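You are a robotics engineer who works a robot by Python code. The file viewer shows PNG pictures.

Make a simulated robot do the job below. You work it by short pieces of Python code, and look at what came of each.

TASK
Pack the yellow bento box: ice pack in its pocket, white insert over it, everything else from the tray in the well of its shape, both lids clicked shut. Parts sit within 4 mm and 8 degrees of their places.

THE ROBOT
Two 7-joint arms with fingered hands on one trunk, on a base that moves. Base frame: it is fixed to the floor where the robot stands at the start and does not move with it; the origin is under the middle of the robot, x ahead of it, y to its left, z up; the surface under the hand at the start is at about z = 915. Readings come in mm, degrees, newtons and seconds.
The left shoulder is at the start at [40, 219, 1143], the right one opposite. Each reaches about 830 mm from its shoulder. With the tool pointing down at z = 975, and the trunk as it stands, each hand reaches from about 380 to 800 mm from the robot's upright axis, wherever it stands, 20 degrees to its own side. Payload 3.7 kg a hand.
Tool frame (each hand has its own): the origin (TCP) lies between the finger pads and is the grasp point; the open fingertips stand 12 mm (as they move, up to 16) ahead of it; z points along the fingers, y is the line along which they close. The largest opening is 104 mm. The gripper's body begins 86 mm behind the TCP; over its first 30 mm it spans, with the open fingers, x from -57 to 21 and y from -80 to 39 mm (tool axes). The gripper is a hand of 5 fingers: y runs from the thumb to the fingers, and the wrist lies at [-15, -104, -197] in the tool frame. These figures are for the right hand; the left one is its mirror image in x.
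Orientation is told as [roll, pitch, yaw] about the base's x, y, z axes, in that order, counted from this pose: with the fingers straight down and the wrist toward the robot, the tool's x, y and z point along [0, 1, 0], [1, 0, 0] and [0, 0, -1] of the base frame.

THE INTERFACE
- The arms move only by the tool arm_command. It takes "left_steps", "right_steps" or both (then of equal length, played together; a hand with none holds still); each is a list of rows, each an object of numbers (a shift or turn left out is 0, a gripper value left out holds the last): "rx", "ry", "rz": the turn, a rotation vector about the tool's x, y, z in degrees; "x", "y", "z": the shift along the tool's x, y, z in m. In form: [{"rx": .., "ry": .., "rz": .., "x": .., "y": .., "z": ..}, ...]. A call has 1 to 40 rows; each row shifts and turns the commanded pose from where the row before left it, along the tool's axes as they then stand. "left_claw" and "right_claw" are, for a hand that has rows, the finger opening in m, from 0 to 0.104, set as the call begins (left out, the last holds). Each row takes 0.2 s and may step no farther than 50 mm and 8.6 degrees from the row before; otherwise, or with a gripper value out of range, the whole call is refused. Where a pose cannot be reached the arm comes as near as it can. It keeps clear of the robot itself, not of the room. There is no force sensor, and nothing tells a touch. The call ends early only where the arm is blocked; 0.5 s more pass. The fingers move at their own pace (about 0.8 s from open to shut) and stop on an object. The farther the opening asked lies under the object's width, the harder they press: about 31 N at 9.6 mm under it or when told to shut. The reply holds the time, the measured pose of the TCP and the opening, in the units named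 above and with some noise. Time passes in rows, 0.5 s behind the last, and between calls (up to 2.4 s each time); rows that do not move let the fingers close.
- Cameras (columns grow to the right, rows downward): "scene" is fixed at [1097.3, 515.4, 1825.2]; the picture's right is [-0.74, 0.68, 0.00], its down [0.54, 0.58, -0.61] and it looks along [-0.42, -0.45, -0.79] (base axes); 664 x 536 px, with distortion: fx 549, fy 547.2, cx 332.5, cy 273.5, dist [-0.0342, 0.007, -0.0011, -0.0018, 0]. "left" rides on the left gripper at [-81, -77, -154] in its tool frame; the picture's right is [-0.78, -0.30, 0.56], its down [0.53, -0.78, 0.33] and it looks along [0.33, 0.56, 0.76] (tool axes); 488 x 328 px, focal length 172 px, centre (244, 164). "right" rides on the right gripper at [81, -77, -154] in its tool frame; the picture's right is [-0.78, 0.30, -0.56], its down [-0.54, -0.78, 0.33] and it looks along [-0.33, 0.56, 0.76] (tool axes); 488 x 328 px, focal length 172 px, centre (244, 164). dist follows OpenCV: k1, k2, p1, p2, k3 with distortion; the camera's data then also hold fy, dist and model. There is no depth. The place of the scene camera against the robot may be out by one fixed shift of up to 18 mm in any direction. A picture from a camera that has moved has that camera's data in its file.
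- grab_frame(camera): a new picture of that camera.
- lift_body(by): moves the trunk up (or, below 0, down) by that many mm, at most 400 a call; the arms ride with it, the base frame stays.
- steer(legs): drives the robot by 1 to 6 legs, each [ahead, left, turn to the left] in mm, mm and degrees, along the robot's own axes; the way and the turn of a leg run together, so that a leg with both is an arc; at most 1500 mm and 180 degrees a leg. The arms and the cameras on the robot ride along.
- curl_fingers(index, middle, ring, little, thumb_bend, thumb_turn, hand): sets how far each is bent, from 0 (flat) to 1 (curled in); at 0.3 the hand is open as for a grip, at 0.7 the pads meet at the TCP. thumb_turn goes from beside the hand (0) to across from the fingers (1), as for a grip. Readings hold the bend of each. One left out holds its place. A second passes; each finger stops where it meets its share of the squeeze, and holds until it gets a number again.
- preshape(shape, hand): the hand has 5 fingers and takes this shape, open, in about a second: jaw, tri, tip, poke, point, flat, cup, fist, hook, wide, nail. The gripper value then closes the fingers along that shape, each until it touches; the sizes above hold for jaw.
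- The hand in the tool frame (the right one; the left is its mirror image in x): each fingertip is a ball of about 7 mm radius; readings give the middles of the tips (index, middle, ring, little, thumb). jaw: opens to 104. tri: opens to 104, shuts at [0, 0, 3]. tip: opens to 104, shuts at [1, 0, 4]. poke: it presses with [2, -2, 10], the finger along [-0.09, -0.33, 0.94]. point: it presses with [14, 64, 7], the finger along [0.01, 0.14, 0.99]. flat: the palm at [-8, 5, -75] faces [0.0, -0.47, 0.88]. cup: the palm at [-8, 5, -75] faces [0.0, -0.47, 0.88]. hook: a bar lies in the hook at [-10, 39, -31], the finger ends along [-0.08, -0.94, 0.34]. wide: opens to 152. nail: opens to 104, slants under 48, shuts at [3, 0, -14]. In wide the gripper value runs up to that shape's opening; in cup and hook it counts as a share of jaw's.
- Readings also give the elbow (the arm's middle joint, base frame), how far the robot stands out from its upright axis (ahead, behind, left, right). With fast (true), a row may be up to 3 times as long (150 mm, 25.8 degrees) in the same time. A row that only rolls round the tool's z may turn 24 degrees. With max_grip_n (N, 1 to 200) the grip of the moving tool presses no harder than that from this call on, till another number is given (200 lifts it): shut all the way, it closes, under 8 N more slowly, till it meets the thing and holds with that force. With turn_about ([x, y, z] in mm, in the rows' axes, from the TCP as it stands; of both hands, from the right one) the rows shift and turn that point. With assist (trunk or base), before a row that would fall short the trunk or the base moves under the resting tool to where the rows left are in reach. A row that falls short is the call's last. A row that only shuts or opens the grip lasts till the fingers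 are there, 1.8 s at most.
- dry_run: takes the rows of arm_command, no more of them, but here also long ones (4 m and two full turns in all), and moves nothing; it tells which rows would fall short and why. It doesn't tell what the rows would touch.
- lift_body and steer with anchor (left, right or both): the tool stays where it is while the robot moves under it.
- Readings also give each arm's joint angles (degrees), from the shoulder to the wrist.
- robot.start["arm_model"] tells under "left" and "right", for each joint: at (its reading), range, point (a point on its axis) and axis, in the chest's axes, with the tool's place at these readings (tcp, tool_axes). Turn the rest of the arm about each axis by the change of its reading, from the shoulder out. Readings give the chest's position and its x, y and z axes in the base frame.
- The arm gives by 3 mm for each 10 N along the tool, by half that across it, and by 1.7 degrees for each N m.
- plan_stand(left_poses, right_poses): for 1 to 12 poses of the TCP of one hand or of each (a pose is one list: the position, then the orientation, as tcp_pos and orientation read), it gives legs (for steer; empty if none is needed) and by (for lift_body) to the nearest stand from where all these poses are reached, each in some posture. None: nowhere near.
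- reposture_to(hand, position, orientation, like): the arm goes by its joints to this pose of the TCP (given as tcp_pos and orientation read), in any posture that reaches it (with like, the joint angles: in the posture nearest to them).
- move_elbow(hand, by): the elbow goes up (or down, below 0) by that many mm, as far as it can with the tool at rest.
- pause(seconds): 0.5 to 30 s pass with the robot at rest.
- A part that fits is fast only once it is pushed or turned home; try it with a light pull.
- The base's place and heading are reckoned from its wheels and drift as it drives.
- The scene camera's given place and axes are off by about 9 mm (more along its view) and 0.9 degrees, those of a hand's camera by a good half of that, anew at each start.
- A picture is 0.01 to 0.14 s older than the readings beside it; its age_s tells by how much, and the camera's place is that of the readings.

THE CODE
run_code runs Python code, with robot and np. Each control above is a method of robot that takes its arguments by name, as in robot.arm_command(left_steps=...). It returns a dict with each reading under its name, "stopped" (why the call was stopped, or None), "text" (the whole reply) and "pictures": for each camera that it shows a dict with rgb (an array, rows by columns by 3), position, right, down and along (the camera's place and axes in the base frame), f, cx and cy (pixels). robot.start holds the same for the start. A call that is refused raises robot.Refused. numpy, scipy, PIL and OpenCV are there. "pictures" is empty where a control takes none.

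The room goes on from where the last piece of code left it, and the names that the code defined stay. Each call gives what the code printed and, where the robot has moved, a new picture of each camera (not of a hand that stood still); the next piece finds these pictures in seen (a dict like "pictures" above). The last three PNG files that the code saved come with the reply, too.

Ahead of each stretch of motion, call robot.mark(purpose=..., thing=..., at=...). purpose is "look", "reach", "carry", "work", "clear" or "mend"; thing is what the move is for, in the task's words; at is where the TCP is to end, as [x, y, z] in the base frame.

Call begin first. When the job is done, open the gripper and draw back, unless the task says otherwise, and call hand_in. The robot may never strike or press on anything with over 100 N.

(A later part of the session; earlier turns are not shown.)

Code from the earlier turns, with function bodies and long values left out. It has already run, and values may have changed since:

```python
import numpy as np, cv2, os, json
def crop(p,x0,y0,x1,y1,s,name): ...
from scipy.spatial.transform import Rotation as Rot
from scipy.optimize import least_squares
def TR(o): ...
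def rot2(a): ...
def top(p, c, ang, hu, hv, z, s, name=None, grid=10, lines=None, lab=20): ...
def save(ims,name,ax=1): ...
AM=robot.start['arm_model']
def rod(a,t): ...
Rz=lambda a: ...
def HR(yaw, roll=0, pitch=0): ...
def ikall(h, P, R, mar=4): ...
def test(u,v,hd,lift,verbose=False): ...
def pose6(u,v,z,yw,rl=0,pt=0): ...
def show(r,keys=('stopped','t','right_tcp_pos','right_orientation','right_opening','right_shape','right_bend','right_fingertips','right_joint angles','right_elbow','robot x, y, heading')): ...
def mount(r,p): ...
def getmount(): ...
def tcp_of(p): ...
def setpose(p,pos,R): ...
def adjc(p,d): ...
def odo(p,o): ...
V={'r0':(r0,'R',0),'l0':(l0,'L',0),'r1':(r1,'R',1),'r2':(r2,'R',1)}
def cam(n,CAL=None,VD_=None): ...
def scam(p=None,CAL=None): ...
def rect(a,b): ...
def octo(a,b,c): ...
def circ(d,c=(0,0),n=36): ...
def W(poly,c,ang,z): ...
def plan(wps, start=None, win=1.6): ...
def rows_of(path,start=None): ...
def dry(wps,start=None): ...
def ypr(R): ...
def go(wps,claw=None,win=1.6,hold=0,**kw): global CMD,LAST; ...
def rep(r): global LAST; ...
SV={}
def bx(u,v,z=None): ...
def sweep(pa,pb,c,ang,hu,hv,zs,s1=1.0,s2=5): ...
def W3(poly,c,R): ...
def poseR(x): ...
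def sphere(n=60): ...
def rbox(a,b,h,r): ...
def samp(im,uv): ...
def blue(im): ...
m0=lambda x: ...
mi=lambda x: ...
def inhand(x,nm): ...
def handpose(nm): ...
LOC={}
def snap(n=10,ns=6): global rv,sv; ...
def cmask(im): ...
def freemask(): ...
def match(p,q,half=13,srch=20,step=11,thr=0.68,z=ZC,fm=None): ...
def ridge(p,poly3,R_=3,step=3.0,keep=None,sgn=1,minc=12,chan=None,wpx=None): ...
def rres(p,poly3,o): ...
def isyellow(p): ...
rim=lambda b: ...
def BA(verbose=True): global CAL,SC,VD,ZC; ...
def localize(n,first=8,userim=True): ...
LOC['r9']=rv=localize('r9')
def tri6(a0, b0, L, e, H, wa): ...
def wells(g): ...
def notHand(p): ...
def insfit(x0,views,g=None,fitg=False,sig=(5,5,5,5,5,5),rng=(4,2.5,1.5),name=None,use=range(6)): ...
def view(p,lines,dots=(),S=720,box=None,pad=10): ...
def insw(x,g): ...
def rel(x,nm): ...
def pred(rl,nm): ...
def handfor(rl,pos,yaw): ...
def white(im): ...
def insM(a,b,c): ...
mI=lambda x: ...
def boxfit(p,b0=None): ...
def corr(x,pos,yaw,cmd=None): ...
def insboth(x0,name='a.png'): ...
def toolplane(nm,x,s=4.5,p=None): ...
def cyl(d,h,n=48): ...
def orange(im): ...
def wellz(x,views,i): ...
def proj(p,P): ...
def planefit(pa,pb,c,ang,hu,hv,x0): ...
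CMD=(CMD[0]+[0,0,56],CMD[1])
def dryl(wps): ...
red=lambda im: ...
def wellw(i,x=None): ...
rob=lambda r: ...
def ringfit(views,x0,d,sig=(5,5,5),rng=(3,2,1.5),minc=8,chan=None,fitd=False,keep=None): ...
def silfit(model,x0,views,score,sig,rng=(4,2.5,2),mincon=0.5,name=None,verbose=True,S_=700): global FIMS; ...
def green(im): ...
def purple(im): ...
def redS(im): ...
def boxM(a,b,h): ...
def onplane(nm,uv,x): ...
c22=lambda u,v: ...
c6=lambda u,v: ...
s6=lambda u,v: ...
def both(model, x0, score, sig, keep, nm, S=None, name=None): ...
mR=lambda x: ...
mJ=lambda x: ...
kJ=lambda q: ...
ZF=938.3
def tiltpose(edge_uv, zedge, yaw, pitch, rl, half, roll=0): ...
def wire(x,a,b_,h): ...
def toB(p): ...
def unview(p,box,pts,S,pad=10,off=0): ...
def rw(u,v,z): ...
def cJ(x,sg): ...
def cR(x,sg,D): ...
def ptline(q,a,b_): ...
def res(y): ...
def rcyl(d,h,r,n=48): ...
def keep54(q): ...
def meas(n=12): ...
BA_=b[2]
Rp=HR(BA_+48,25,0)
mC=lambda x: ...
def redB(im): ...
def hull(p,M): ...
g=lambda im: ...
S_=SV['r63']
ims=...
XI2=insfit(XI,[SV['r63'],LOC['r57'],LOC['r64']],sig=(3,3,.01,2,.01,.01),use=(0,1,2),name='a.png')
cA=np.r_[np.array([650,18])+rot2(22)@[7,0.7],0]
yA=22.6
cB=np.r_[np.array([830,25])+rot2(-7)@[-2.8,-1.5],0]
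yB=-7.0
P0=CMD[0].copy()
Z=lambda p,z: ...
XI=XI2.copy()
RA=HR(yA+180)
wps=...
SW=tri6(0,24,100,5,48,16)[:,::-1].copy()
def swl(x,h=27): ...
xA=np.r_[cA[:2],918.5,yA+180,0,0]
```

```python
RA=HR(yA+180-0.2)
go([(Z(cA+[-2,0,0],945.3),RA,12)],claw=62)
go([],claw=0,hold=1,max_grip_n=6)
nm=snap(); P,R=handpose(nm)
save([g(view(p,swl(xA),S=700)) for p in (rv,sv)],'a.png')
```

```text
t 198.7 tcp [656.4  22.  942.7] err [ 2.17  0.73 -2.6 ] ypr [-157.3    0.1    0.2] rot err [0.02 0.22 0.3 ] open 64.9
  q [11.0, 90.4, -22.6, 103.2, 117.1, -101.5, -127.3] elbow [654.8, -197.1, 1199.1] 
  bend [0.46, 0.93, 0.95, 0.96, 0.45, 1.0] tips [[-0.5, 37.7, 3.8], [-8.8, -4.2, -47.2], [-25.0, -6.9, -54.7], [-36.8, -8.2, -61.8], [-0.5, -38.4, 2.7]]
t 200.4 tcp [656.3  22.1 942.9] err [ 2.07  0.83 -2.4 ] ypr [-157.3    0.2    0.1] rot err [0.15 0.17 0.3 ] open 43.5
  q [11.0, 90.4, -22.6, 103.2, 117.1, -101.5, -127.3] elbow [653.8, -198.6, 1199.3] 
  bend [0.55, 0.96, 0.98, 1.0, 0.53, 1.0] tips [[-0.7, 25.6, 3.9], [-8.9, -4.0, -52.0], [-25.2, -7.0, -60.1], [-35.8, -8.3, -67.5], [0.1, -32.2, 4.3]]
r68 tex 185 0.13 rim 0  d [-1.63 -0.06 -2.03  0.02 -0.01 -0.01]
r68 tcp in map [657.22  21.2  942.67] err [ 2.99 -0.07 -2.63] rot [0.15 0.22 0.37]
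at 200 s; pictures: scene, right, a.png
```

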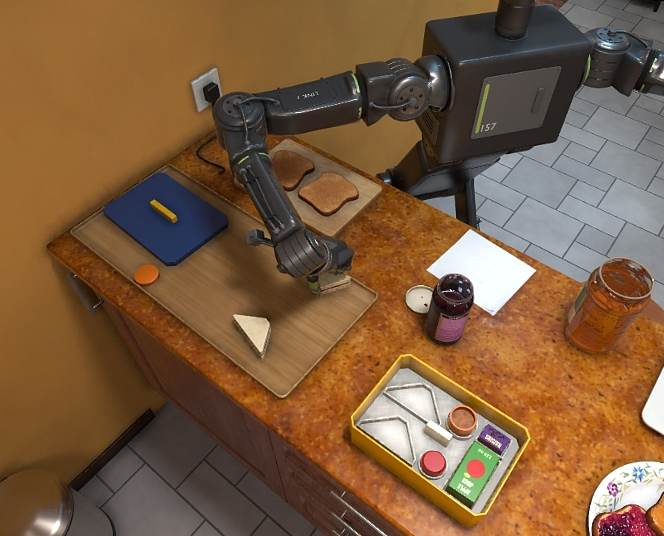

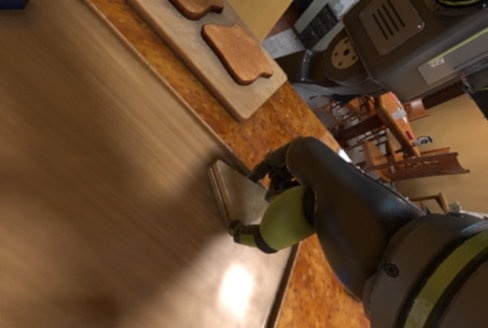

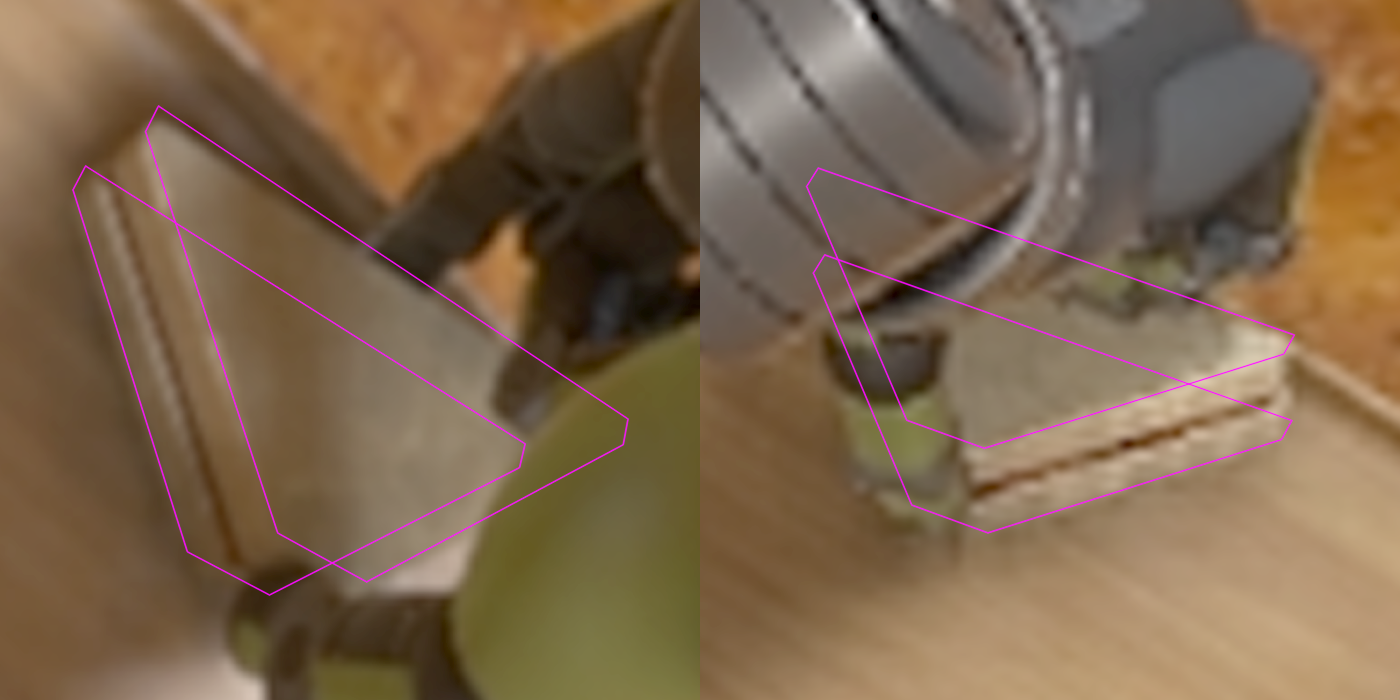

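```python
def lum(p): return np.log(p['rgb'].astype(np.float32).mean(2)+8).astype(np.float32)
def edgefit(model,x0,specs,sig,rng=(4,2.5,1.5),ming=0.05,name=None,S=700):
    # model(x)-> dict of 3D segments; specs: (cam,[(key,t0,t1,kind)]) kind +1: brighter to the left of the segment in the picture, -1 right, 0 dark line, 2 any
    x=np.array(x0,float); x0=x.copy()
    for R_ in rng:
        obs=[]
        for p,sp in specs:
            L=lum(p); M=model(x); o=[]
            for key,t0,t1,kind in sp:
                a,b_=proj(p,M[key]); e=(b_-a)/np.linalg.norm(b_-a); n=np.array([e[1],-e[0]])
                for t in np.arange(t0,t1,1.5/np.linalg.norm(b_-a)):
                    q=proj(p,(M[key][0]*(1-t)+M[key][1]*t)[None])[0]; ts=np.arange(-R_-1,R_+1.01,.25)
                    pr=np.mean([samp(L,q+k*e+ts[:,None]*n) for k in(-1,0,1)],0)
                    gr=(pr[8:]-pr[:-8]); gr=gr*kind if abs(kind)==1 else np.abs(gr) if kind==2 else (pr[8:]+pr[:-8])/2-pr[4:-4]
                    j=gr.argmax()
                    if j in(0,len(gr)-1) or gr[j]<ming: continue
                    w=np.clip(gr-0.7*gr[j],0,None)*(abs(np.arange(len(gr))-j)<6); tt=(w*ts[4:-4]).sum()/w.sum()
                    o.append((key,t,n,q+tt*n))
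            obs.append(o)
        def res(x):
            M=model(x); r=[]
            for (p,sp),o in zip(specs,obs):
                if not o: continue
                Q=proj(p,np.array([M[k][0]*(1-t)+M[k][1]*t for k,t,n,q in o]))
                r.append(rob(((Q-np.array([a[3] for a in o]))*np.array([a[2] for a in o])).sum(1)/0.4))
            return np.concatenate(r+[(x-x0)/np.array(sig)])
        so=least_squares(res,x); x=so.x
    print('fit',x,[len(o) for o in obs],np.median(np.abs(so.fun)).round(2))
    if name: save([g(view(p,list(model(x).values()),[np.array([a[3] for a in o])] if o else [],S=S)) for (p,sp),o in zip(specs,obs)],name)
    return x
def mS(x):
    L,H,h=(x[6:9] if len(x)>6 else DS); S6=tri6(0,H/2,L,5,H,L-2*(H-5))[:,::-1]
    f=lambda z:np.c_[S6,np.full(7,z)]@poseR(x).T+x[:3]
    T,J,B=f(h),f(h/2),f(0); d={}
    for nme,A in (('t',T),('j',J),('b',B)):
        d[nme+'L']=A[[5,0]]; d[nme+'+']=A[[1,2]]; d[nme+'A']=A[[2,3]]; d[nme+'-']=A[[3,4]]; d[nme+'e+']=A[[0,1]]; d[nme+'e-']=A[[4,5]]
    return d
DS=(100,47.5,27)
# B seen freely by the scene camera gives the size
xB=np.r_[cB[:2],918.5,yB,0,0]
xBf=edgefit(mS,np.r_[xB,DS],[(SV['r63'],[('tL',.03,.97,2),('t+',.03,.97,2),('t-',.03,.97,2),('tA',.2,.8,2),('te-',.3,.7,2),('te+',.3,.7,2),('bL',.05,.95,2)])],[5,5,.01,5,.01,.01,3,3,2],rng=(2,1.5),name='b.png')
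x=edgefit(mS,np.r_[xA[:2]+rot2(yA)@[2.3,0],xA[2:]],[(rv,[('tL',.3,.5,2),('tL',.58,.97,2),('j+',.05,.9,0),('t+',.02,.6,2)]),(sv,[('t-',.1,.95,2),('j-',.1,.95,0)])],[5,5,.01,5,.01,.01],rng=(2.5,1.5),name='a.png')
```

```text
fit [827.13  23.86 918.5   -6.72   0.     0.   100.17  47.74  26.47] [82] 0.12
fit [656.62  22.17 918.5  203.64  -0.     0.  ] [74, 26] 0.72
at 200 s; pictures: b.png, a.png
```

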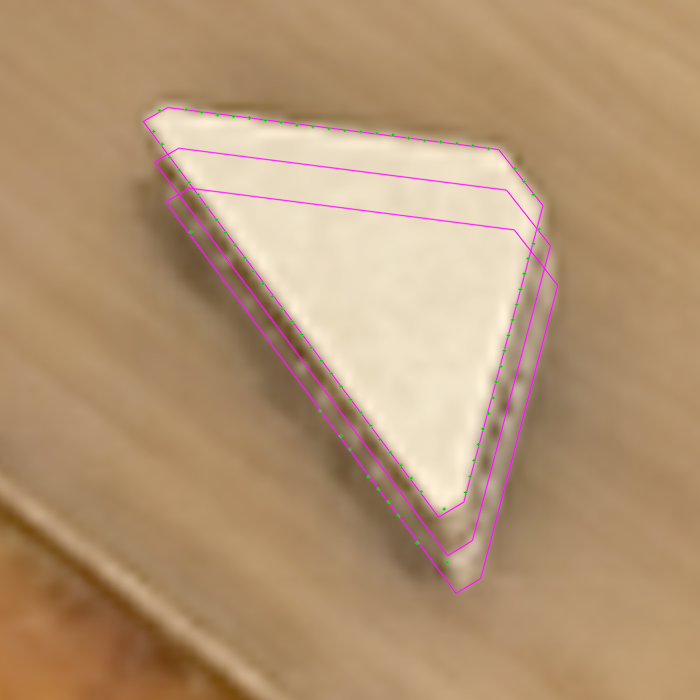

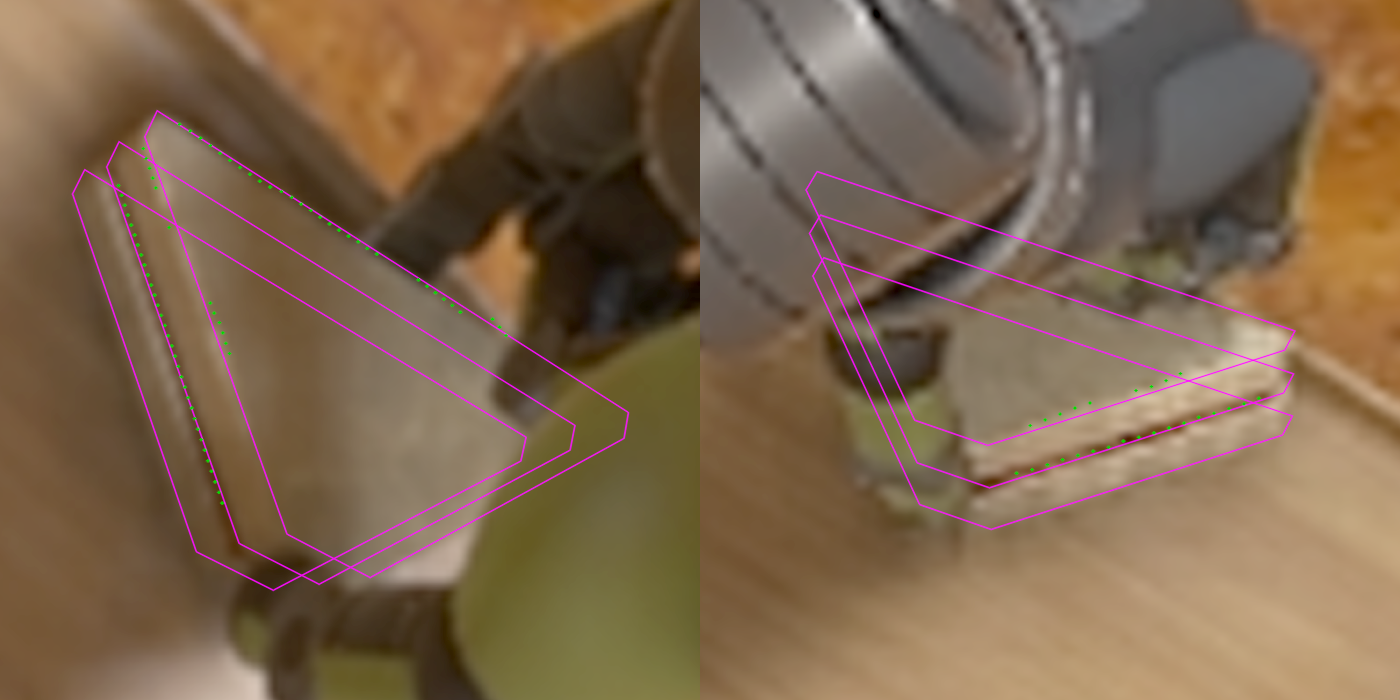

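```python
DS=(100,47.7,26.5)
x=edgefit(mS,np.r_[xA[:2]+rot2(yA)@[2.3,0],xA[2:]],[(rv,[('tL',.3,.5,2),('tL',.58,.97,2),('j+',.05,.95,0)]),(sv,[('j-',.1,.95,0)])],[5,5,.01,5,.01,.01],rng=(3,2))
rlS=rel(x,nm); print(rlS[0],Rot.from_matrix(TR([0,0,0])@rlS[1]).as_euler('xyz',degrees=True))
def wellc(i):
    w=toB(wellw(i)); u=(w[[0,5],0].mean()+w[[2,3],0].mean())/2; v=w[:6,1].mean(); return np.array([u,v]),BA_+np.degrees(np.arctan2(w[0,0]-w[5,0],w[5,1]-w[0,1]))
print(wellc(0),wellc(1))
c1,y1=wellc(0)
PS,RS=tiltpose((c1[0]-23.85+0.3,c1[1]),ZF+3,y1,12,rlS,23.85); print(PS)
C0=CMD[0].copy()
wps=[(C0+[0,0,45],RA,14),([690,70,1025],HR(170),30,7.5),([735,170,1030],HR(100),30,7.5),([775,280,1030],HR(35,0,8),30,7.5),(PS+[-3,0,50],RS,25,7.5),(PS+[-3,-1,25],RS,14)]
dry(wps+[(PS,RS,25)])
```

```text
fit [656.71  22.29 918.5  202.98  -0.    -0.  ] [64, 17] 0.49
[-1.11 -0.02 24.18] [0.22 0.15 0.21]
(array([ 38.14, -59.01]), np.float64(9.377043167379142)) (array([-38.3 , -59.26]), np.float64(9.377043167379144))
[786.12 341.02 969.91]
34 rows; every row is in reach
right fingertips at the last pose, as now bent (base frame): [[812.0, 345.0, 970.0], [773.0, 330.0, 1018.0], [771.0, 313.0, 1025.0], [770.0, 302.0, 1032.0], [756.0, 336.0, 959.0]]
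at 200 s; pictures: scene
```

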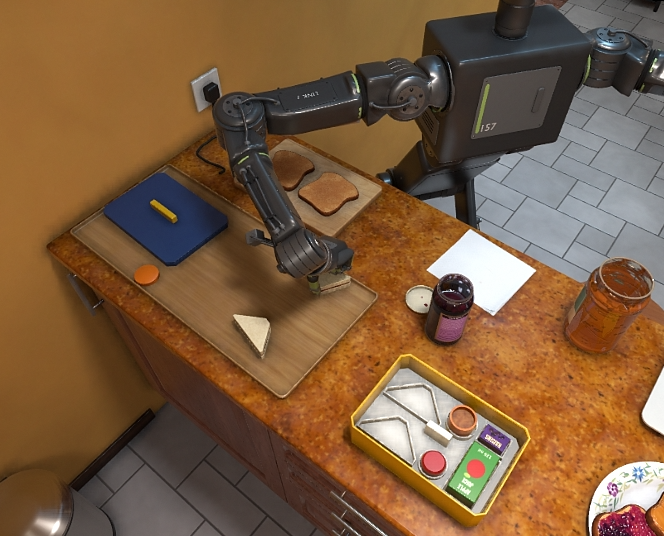

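```python
robot.mark(purpose='carry',thing='sandwich',at=[float(v) for v in PS])
nmG=nm
go([(C0+[0,0,30],RA,10)])
nm=snap(8,3)
save([g(cv2.resize(V[n_][0]['rgb'][145:245,195:295],None,fx=7,fy=7,interpolation=cv2.INTER_CUBIC)) for n_ in [nmG,nm]],'b.png')
```

```text
t 201.8 tcp [655.6  20.8 973.4] err [ 1.37 -0.47 -1.9 ] ypr [-157.1    0.1    0.1] rot err [0.05 0.13 0.5 ] open 43.4
  q [12.8, 93.4, -21.1, 104.3, 120.7, -103.6, -126.2] elbow [652.0, -199.8, 1215.7] 
  bend [0.55, 1.0, 1.0, 1.0, 0.53, 1.0] tips [[-0.7, 25.6, 3.9], [-9.3, -2.3, -59.2], [-25.3, -4.4, -65.1], [-37.0, -6.2, -70.9], [0.1, -32.2, 4.3]]
r69 tex 215 0.16 rim 0  d [-0.91  0.03 -0.1   0.04  0.01 -0.02]
r69 tcp in map [657.1   20.56 973.01] err [ 2.88 -0.71 -2.29] rot [0.11 0.2  0.44]
at 202 s; pictures: scene, right, b.png
```

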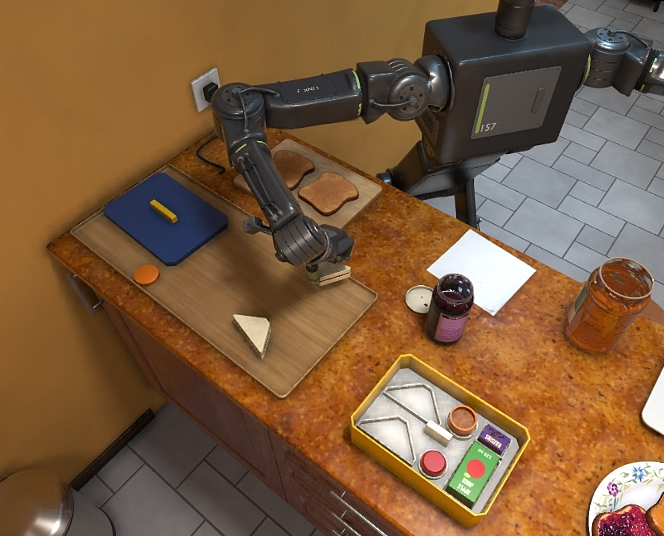

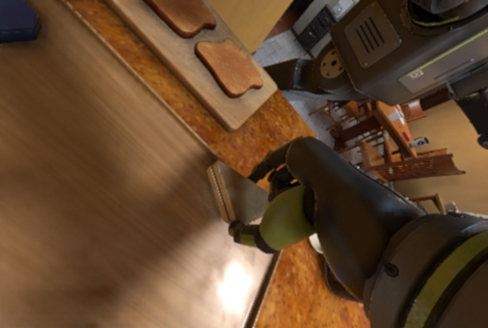

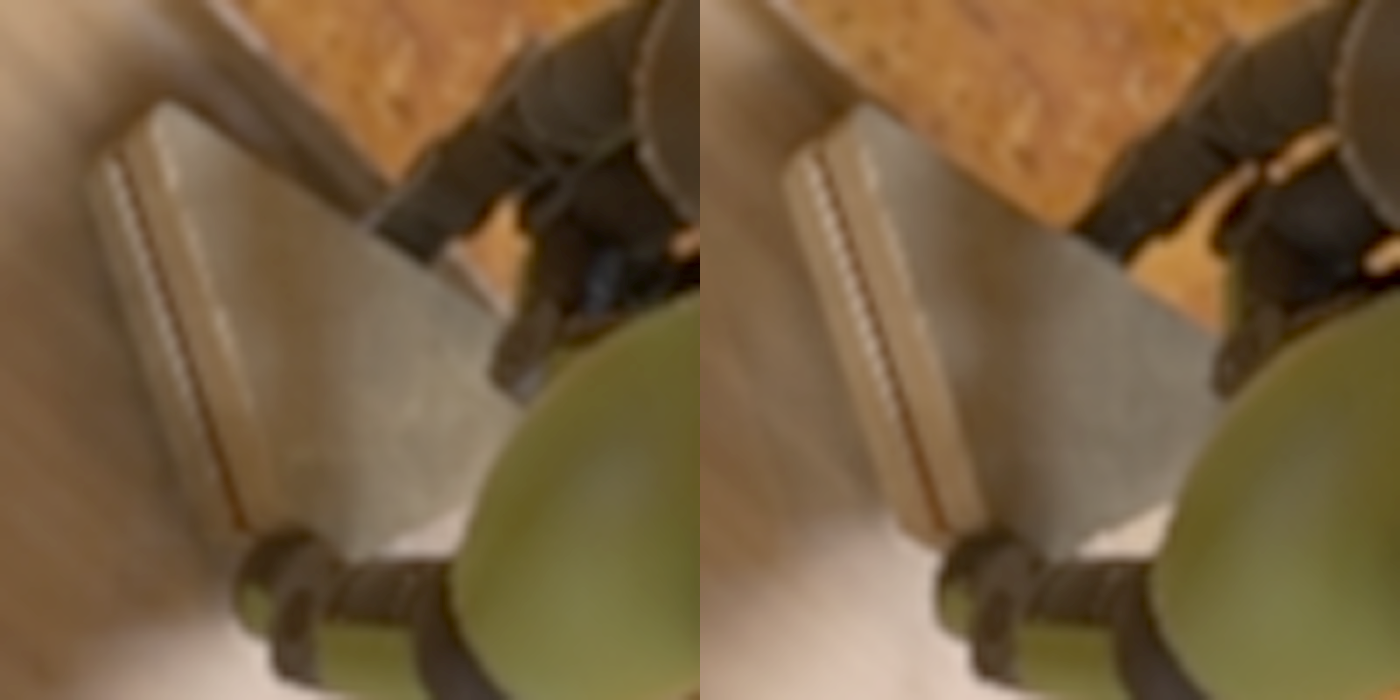

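```python
wps=[([690,70,1025],HR(170),22,7.5),([735,170,1032],HR(100),30,7.5),([775,280,1032],HR(35,0,8),30,7.5),(PS+[-3,0,55],RS,25,7.5),(PS+[-3,-1,27],RS,14)]
dry(wps+[(PS,RS,25)])
go(wps)
nm=snap(); xp=pred(rlS,nm); print(xp,toB(xp[:3]))
save([g(view(p,[l for k,l in mS(xp).items() if k[0]!='j']+[wellw(0)],S=800)) for p in (rv,sv)],'a.png')
```

```text
31 rows; every row is in reach
right fingertips at the last pose, as now bent (base frame): [[812.0, 346.0, 969.0], [773.0, 330.0, 1025.0], [772.0, 314.0, 1030.0], [772.0, 301.0, 1035.0], [755.0, 336.0, 958.0]]
t 208.3 tcp [782.6 338.9 996.2] err [-0.52 -1.12 -0.71] ypr [ 9.5 -0.  12.1] rot err [ 0.02 -0.1   0.12] open 43.2
  q [51.9, 39.8, -36.1, 90.1, 9.2, -99.8, 67.3] elbow [632.8, 25.6, 1061.0] 
  bend [0.55, 1.0, 1.0, 1.0, 0.53, 1.0] tips [[-0.7, 25.6, 3.9], [-9.3, -2.3, -59.2], [-25.3, -4.4, -65.1], [-37.0, -6.2, -70.9], [0.5, -31.5, 3.5]]
r70 tex 16 0.29 rim 96 0.06 d [-1.07 -1.23  0.72 -0.09  0.08 -0.22]
r70 tcp in map [783.26 341.08 996.1 ] err [ 0.14  1.06 -0.81] rot [-0.07 -0.07  0.09]
[788.4  340.78 972.45   9.7    0.1  -11.9 ] [ 35.12 -58.39]
at 208 s; pictures: scene, right, a.png
```

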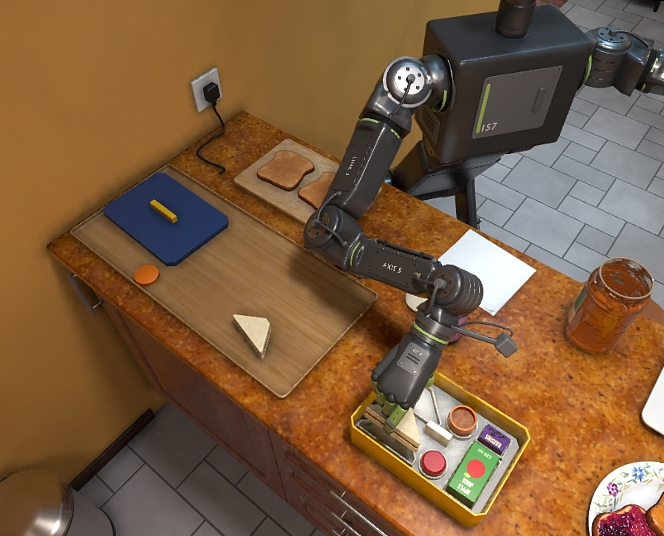

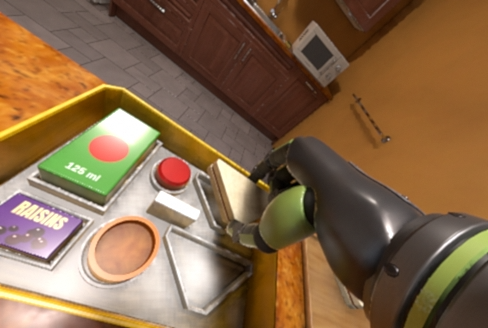

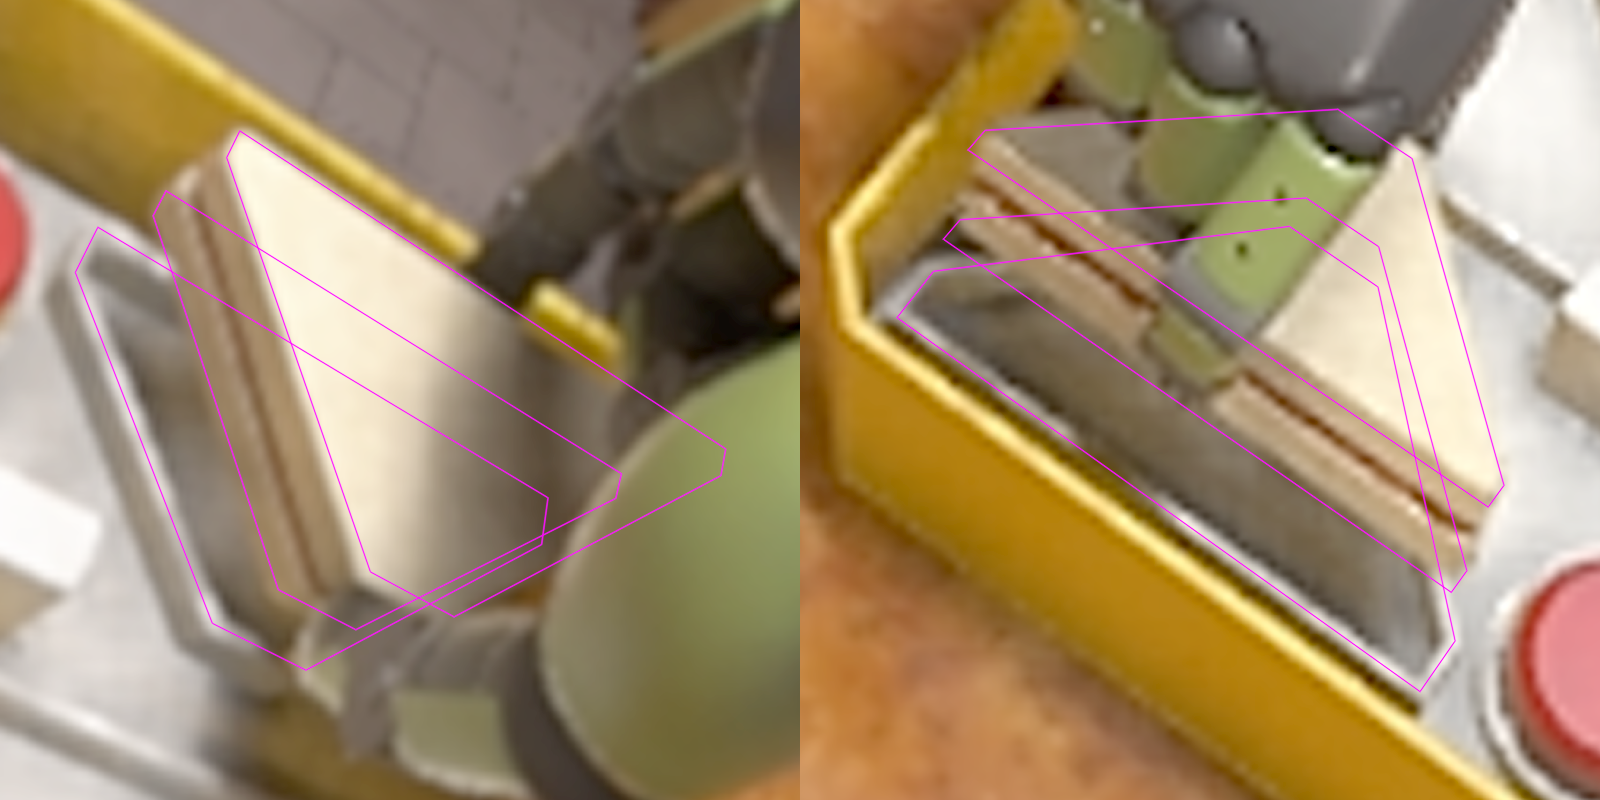

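```python
x=edgefit(mS,xp,[(rv,[('tL',.3,.45,2),('tL',.6,.97,2),('j+',.05,.95,0),('t+',.05,.9,2),('b+',.05,.9,2)]),(sv,[('jL',.05,.33,0),('jL',.58,.95,0),('bL',.05,.33,2),('bL',.58,.95,2),('t+',.05,.9,2),('tL',.6,.95,2)])],[3,3,3,3,3,3],rng=(2,1.5),name='a.png',S=800)
print(toB(x[:3]),x-xp)
w1=insfit(XI,[rv,sv],sig=(3,3,.01,2,.01,.01),use=(0,1),rng=(2,1.5)); print(w1-XI)
```

```text
fit [787.12 341.39 973.96   8.51  -0.36 -14.1 ] [106, 88] 0.54
[ 33.95 -57.59] [-1.28  0.61  1.51 -1.19 -0.46 -2.2 ]
ins [743.17 392.85 937.55 -80.96   0.89  -0.08] n [81, 68] med 0.59
[ 0.16  0.22  0.   -0.34 -0.   -0.  ]
at 208 s; pictures: a.png
```

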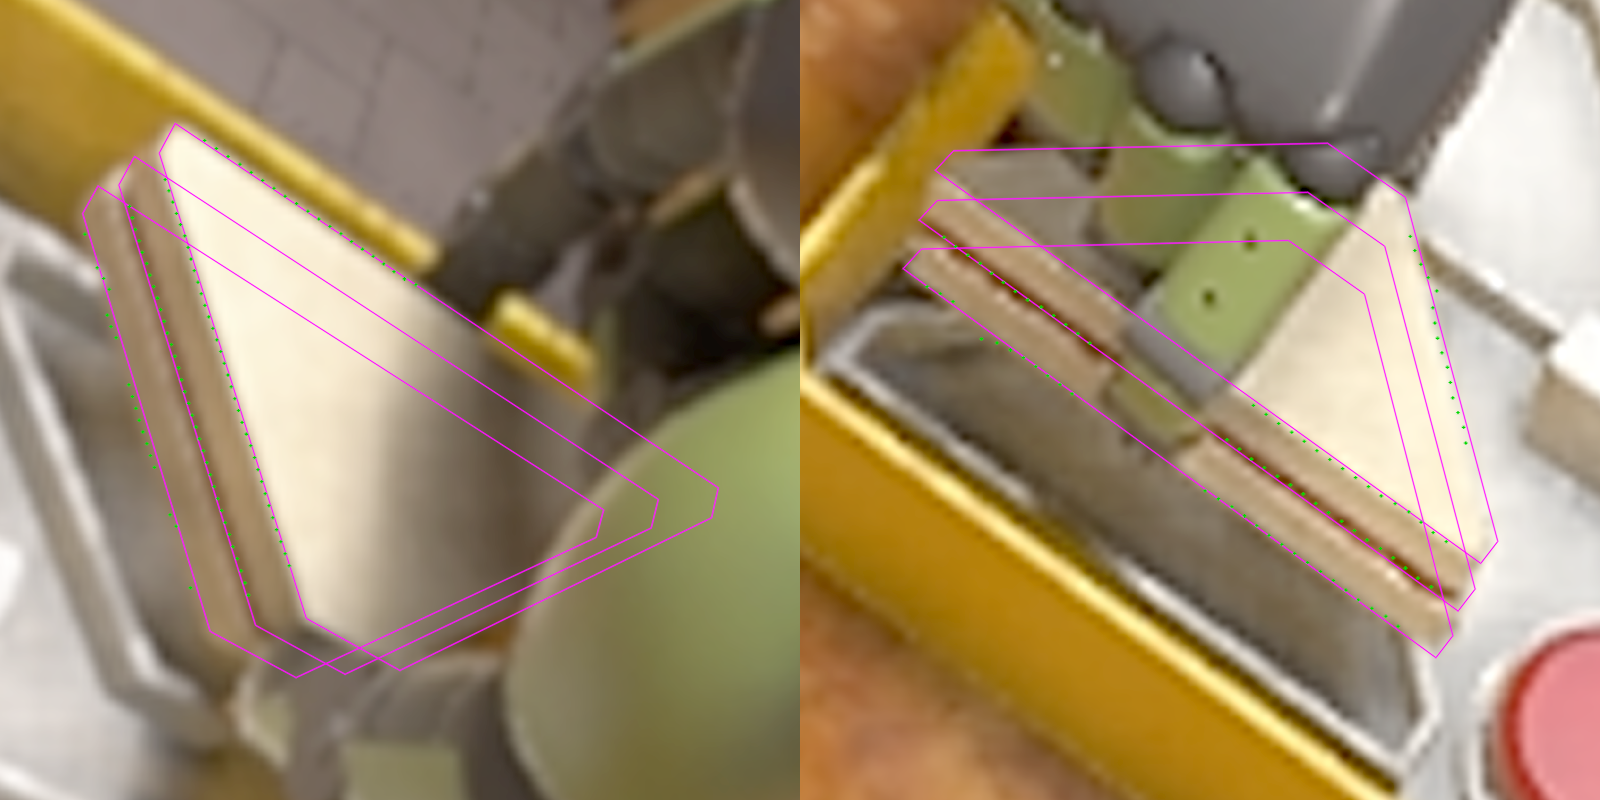

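```python
xm=(x+xp)/2; rlS=rel(xm,nm)
d=bx(38.1,-59.0,946.5)-xm[:3]; print(d)
go([(CMD[0]+[d[0],d[1],-9],RS,7),(CMD[0]+d,RS,6)])
nm=snap(); xp=pred(rlS,nm); print(xp,toB(xp[:3]))
save([g(view(p,[l for k,l in mS(xp).items() if k[0]!='j']+[wellw(0)],S=800)) for p in (rv,sv)],'a.png')
save([g(view(p,[],S=800,box=wellw(0),pad=14)) for p in (rv,sv)],'b.png')
```

```text
[  3.68  -0.44 -26.71]
t 209.8 tcp [785.8 339.5 969.9] err [-1.   -0.09 -0.3 ] ypr [ 9.5 -0.1 12.1] rot err [ 0.11 -0.08  0.14] open 43.1
  q [49.1, 39.7, -36.3, 88.5, 8.0, -96.2, 68.8] elbow [627.1, 18.2, 1049.5] 
  bend [0.55, 1.0, 1.0, 1.0, 0.53, 1.0] tips [[-0.7, 25.6, 3.9], [-9.3, -2.3, -59.2], [-25.3, -4.4, -65.1], [-37.0, -6.2, -70.9], [0.0, -32.7, 3.7]]
r71 tex 9 0.28 rim 91 0.07 d [-3.22 -0.42  1.97  0.15  0.54 -0.11]
r71 tcp in map [787.45 342.15 968.08] err [ 0.65  2.57 -2.13] rot [-0.22 -0.53 -0.13]
[792.14 342.08 945.22   8.94  -0.36 -13.44] [ 39.02 -57.7 ]
at 210 s; pictures: scene, right, a.png, b.png
```

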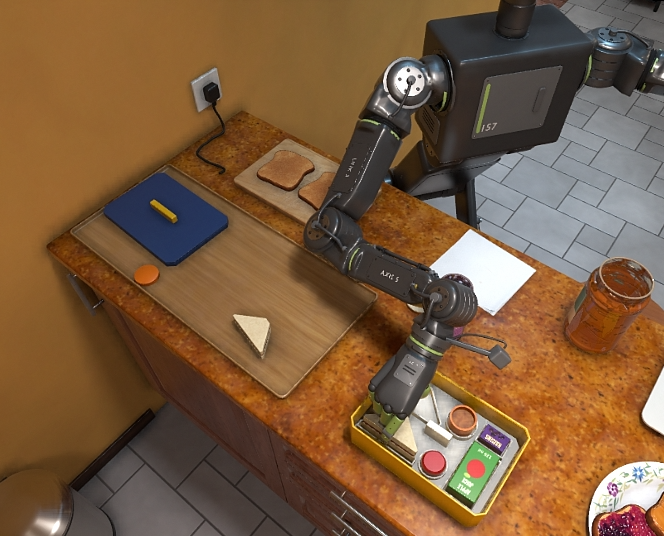

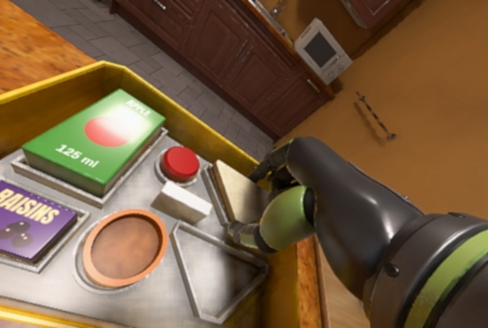

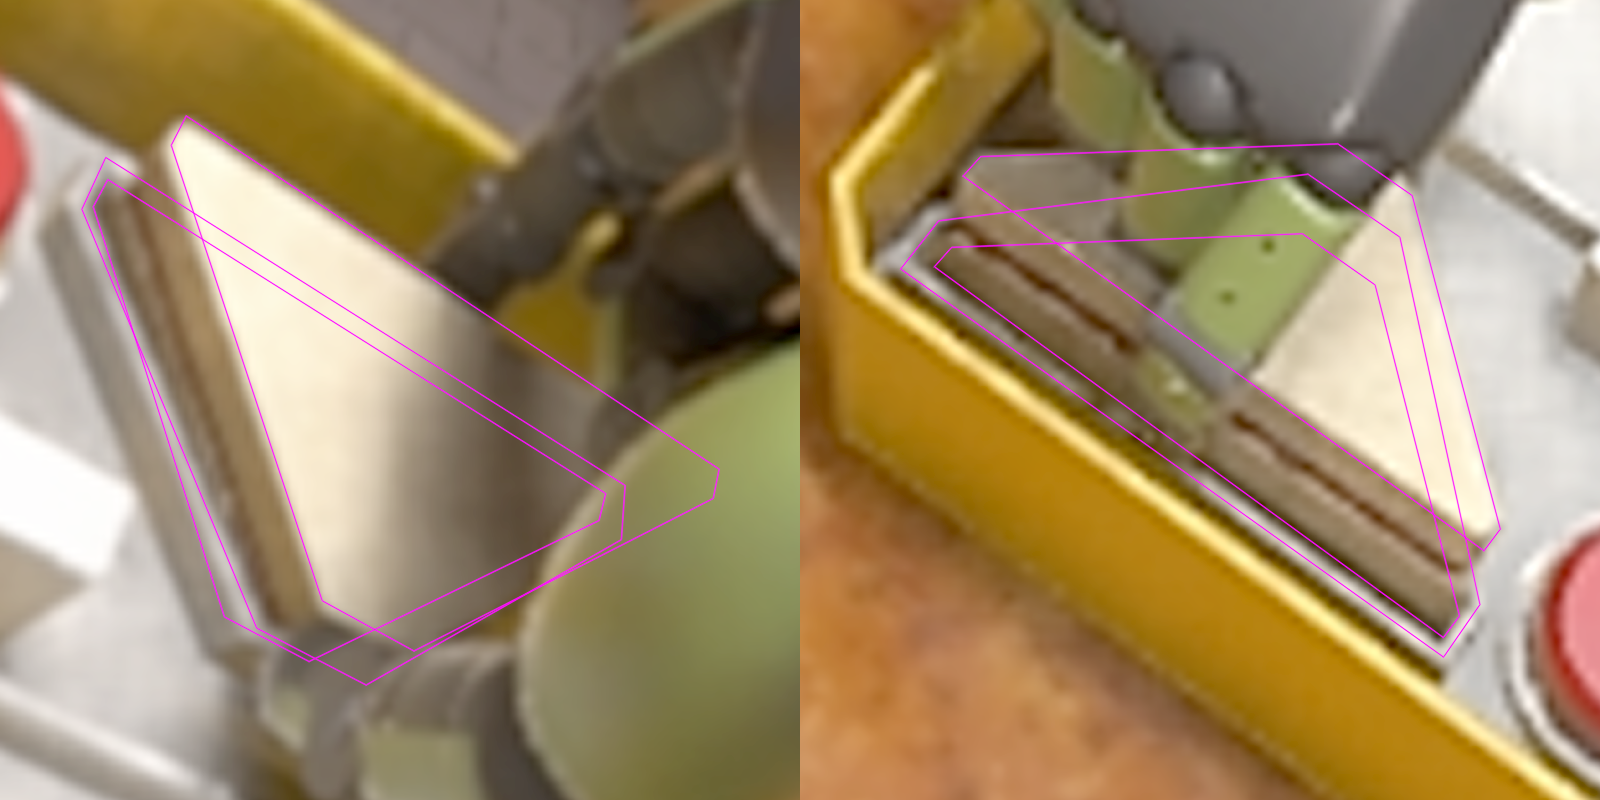

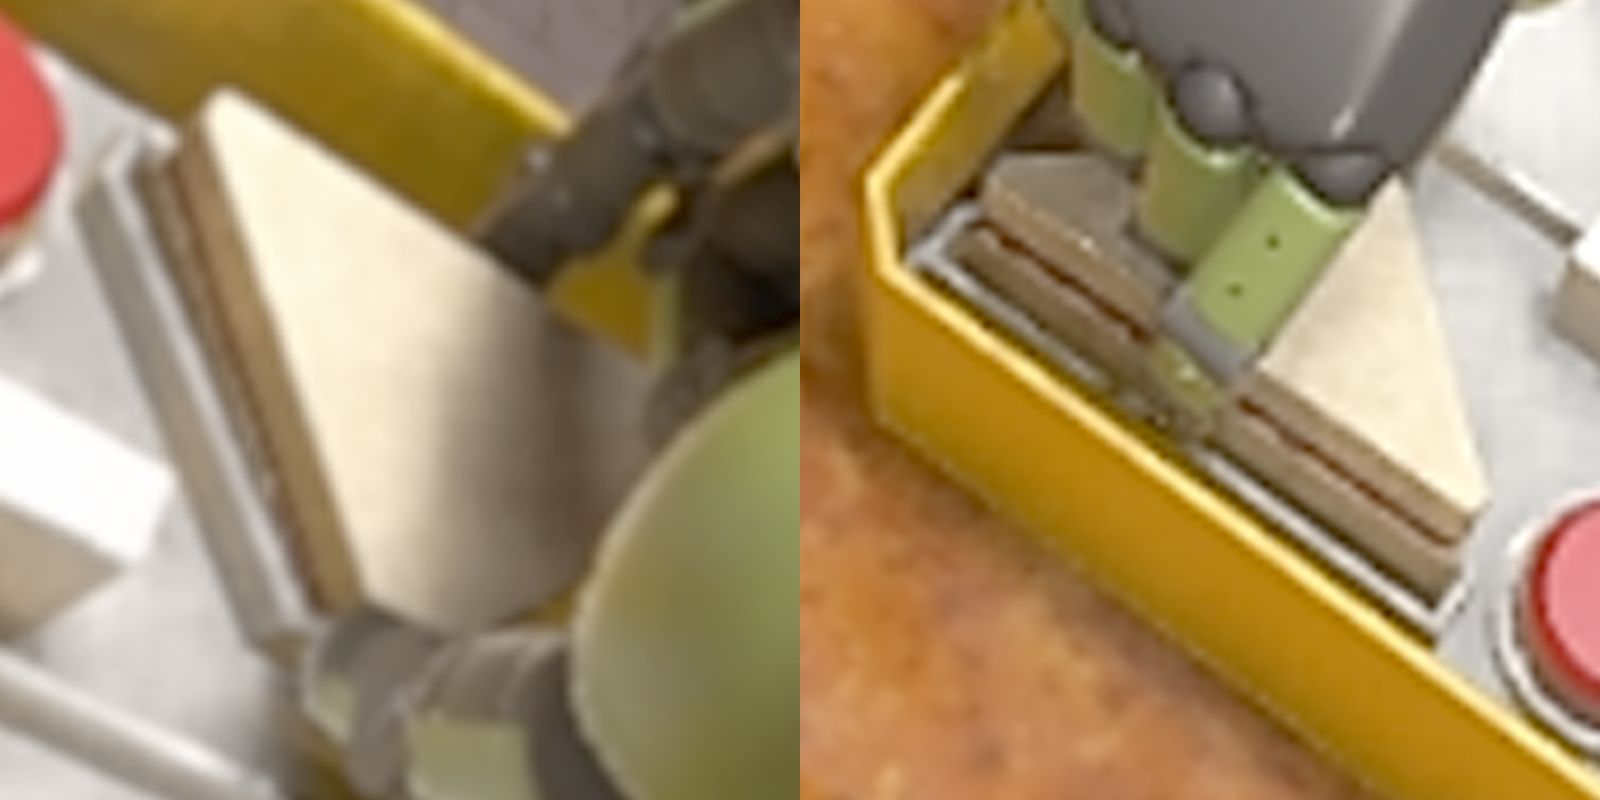

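```python
robot.mark(purpose='clear',thing='sandwich',at=[float(v) for v in CMD[0]+[0,0,45]])
r=robot.curl_fingers(index=0.525,thumb_bend=0.50,hand='right'); rep(r)
nm=snap(); xq=np.r_[bx(38.2,-59,ZF),9.2,0,0]
save([g(view(p,[l for k,l in mS(xq).items() if k[0]=='t'],S=800,box=wellw(0),pad=14)) for p in (rv,sv)],'a.png')
```

```text
t 211.1 tcp [786.1 339.4 969.6] err [-0.7  -0.19 -0.6 ] ypr [ 9.5 -0.  12.1] rot err [ 0.02 -0.1   0.12] open 50.2
  q [49.1, 39.7, -36.3, 88.4, 8.0, -96.2, 68.8] elbow [627.1, 18.2, 1049.5] 
  bend [0.53, 1.0, 1.0, 1.0, 0.49, 1.0] tips [[0.3, 28.7, 3.4], [-9.3, -2.3, -59.2], [-25.3, -4.4, -65.1], [-37.0, -6.2, -70.9], [-0.6, -36.4, 2.7]]
r72 tex 9 0.28 rim 91 0.06 d [-2.49 -0.68  2.06  0.05  0.39 -0.14]
r72 tcp in map [787.88 341.87 967.81] err [ 1.09  2.28 -2.39] rot [-0.22 -0.36 -0.11]
at 211 s; pictures: scene, right, a.png
```

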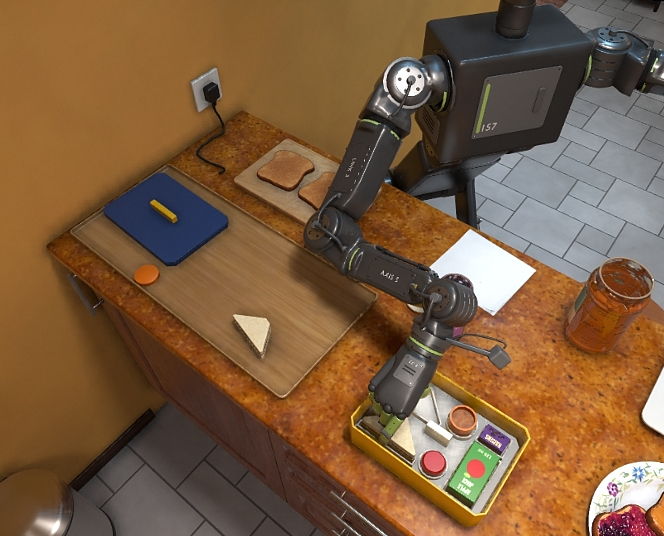

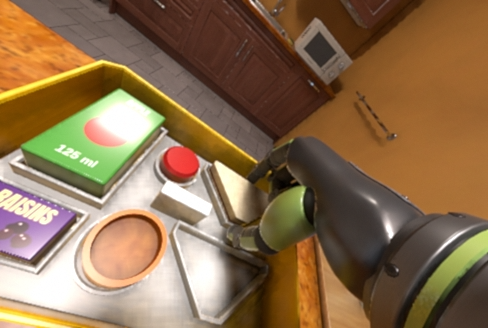

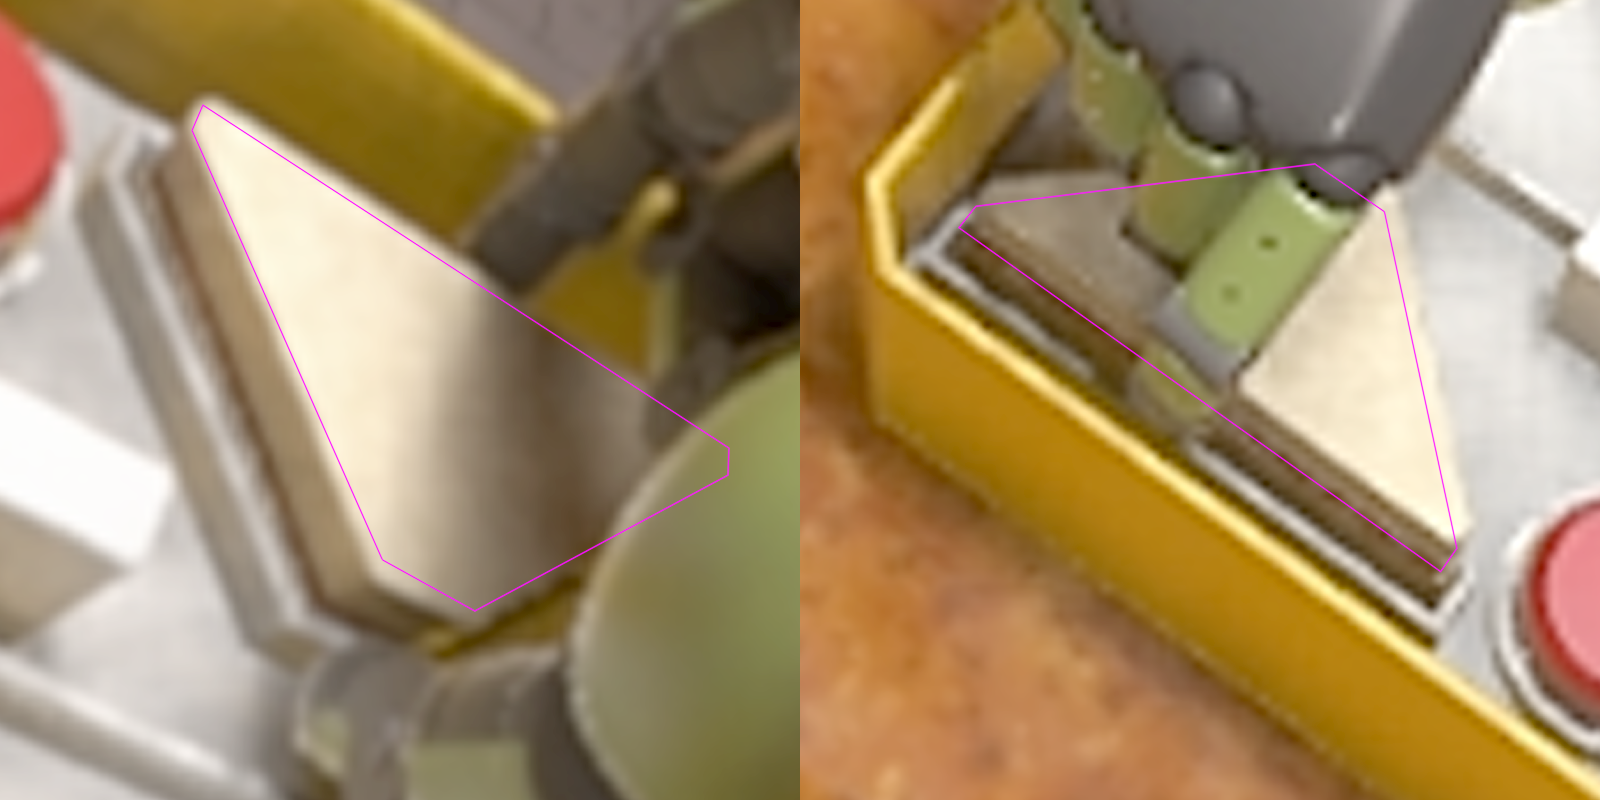

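```python
xB=xBf[:6].copy(); cB=xB[:3]; RB=HR(xB[3])
P0=CMD[0].copy(); R0=CMD[1]
c2,y2=wellc(1)
wps=[(P0+[0,0,14],R0,7),(P0+[0,-5,48],R0,16),([800,230,1025],HR(3,0,6),35),(Z(cB+[0,15,0],1005),RB,35),(Z(cB,982),RB,14)]
rl0=(np.array([-1,0,24.0]),rlS[1])
PS2,RS2=tiltpose((c2[0]+23.85-0.3,c2[1]),ZF+3,9.2,-12,rl0,23.85); print(PS2)
dry(wps+[(Z(cB,945),RB,30),(Z(cB,1020),RB,45),(PS2+[0,0,55],RS2,45),(PS2,RS2,30)])
robot.mark(purpose='reach',thing='sandwich',at=[float(v) for v in Z(cB,943)])
go(wps)
nm=snap()
save([g(view(sv,[l for k,l in mS(xq).items() if k[0]=='t'],S=700,box=wellw(0),pad=14)),g(view(rv,[l for k,l in mS(xB).items() if k[0]!='j'],S=700))],'a.png')
```

```text
[721.02 330.15 969.73]
29 rows; every row is in reach
right fingertips at the last pose, as now bent (base frame): [[749.0, 334.0, 958.0], [733.0, 323.0, 1026.0], [734.0, 307.0, 1032.0], [736.0, 295.0, 1037.0], [686.0, 323.0, 972.0]]
t 214.9 tcp [828.1  25.2 979.3] err [ 0.97  1.34 -2.7 ] ypr [-6.8 -0.3  0.1] rot err [ 0.29 -0.13 -0.08] open 49.0
  q [-16.7, 61.7, 35.7, 113.7, 33.5, -101.2, 63.6] elbow [605.5, -220.4, 1060.8] 
  bend [0.52, 1.0, 1.0, 1.0, 0.5, 1.0] tips [[6.4, 31.1, 4.1], [-9.3, -2.3, -59.2], [-25.3, -4.4, -65.1], [-37.0, -6.2, -70.9], [0.3, -34.1, 2.0]]
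r73 tex 43 0.15 rim 0  d [ 0.03 -1.15 -0.78 -0.22  0.06 -0.05]
r73 tcp in map [827.99  25.89 980.38] err [ 0.86  2.03 -1.62] rot [ 0.09  0.09 -0.08]
at 215 s; pictures: scene, right, a.png
```

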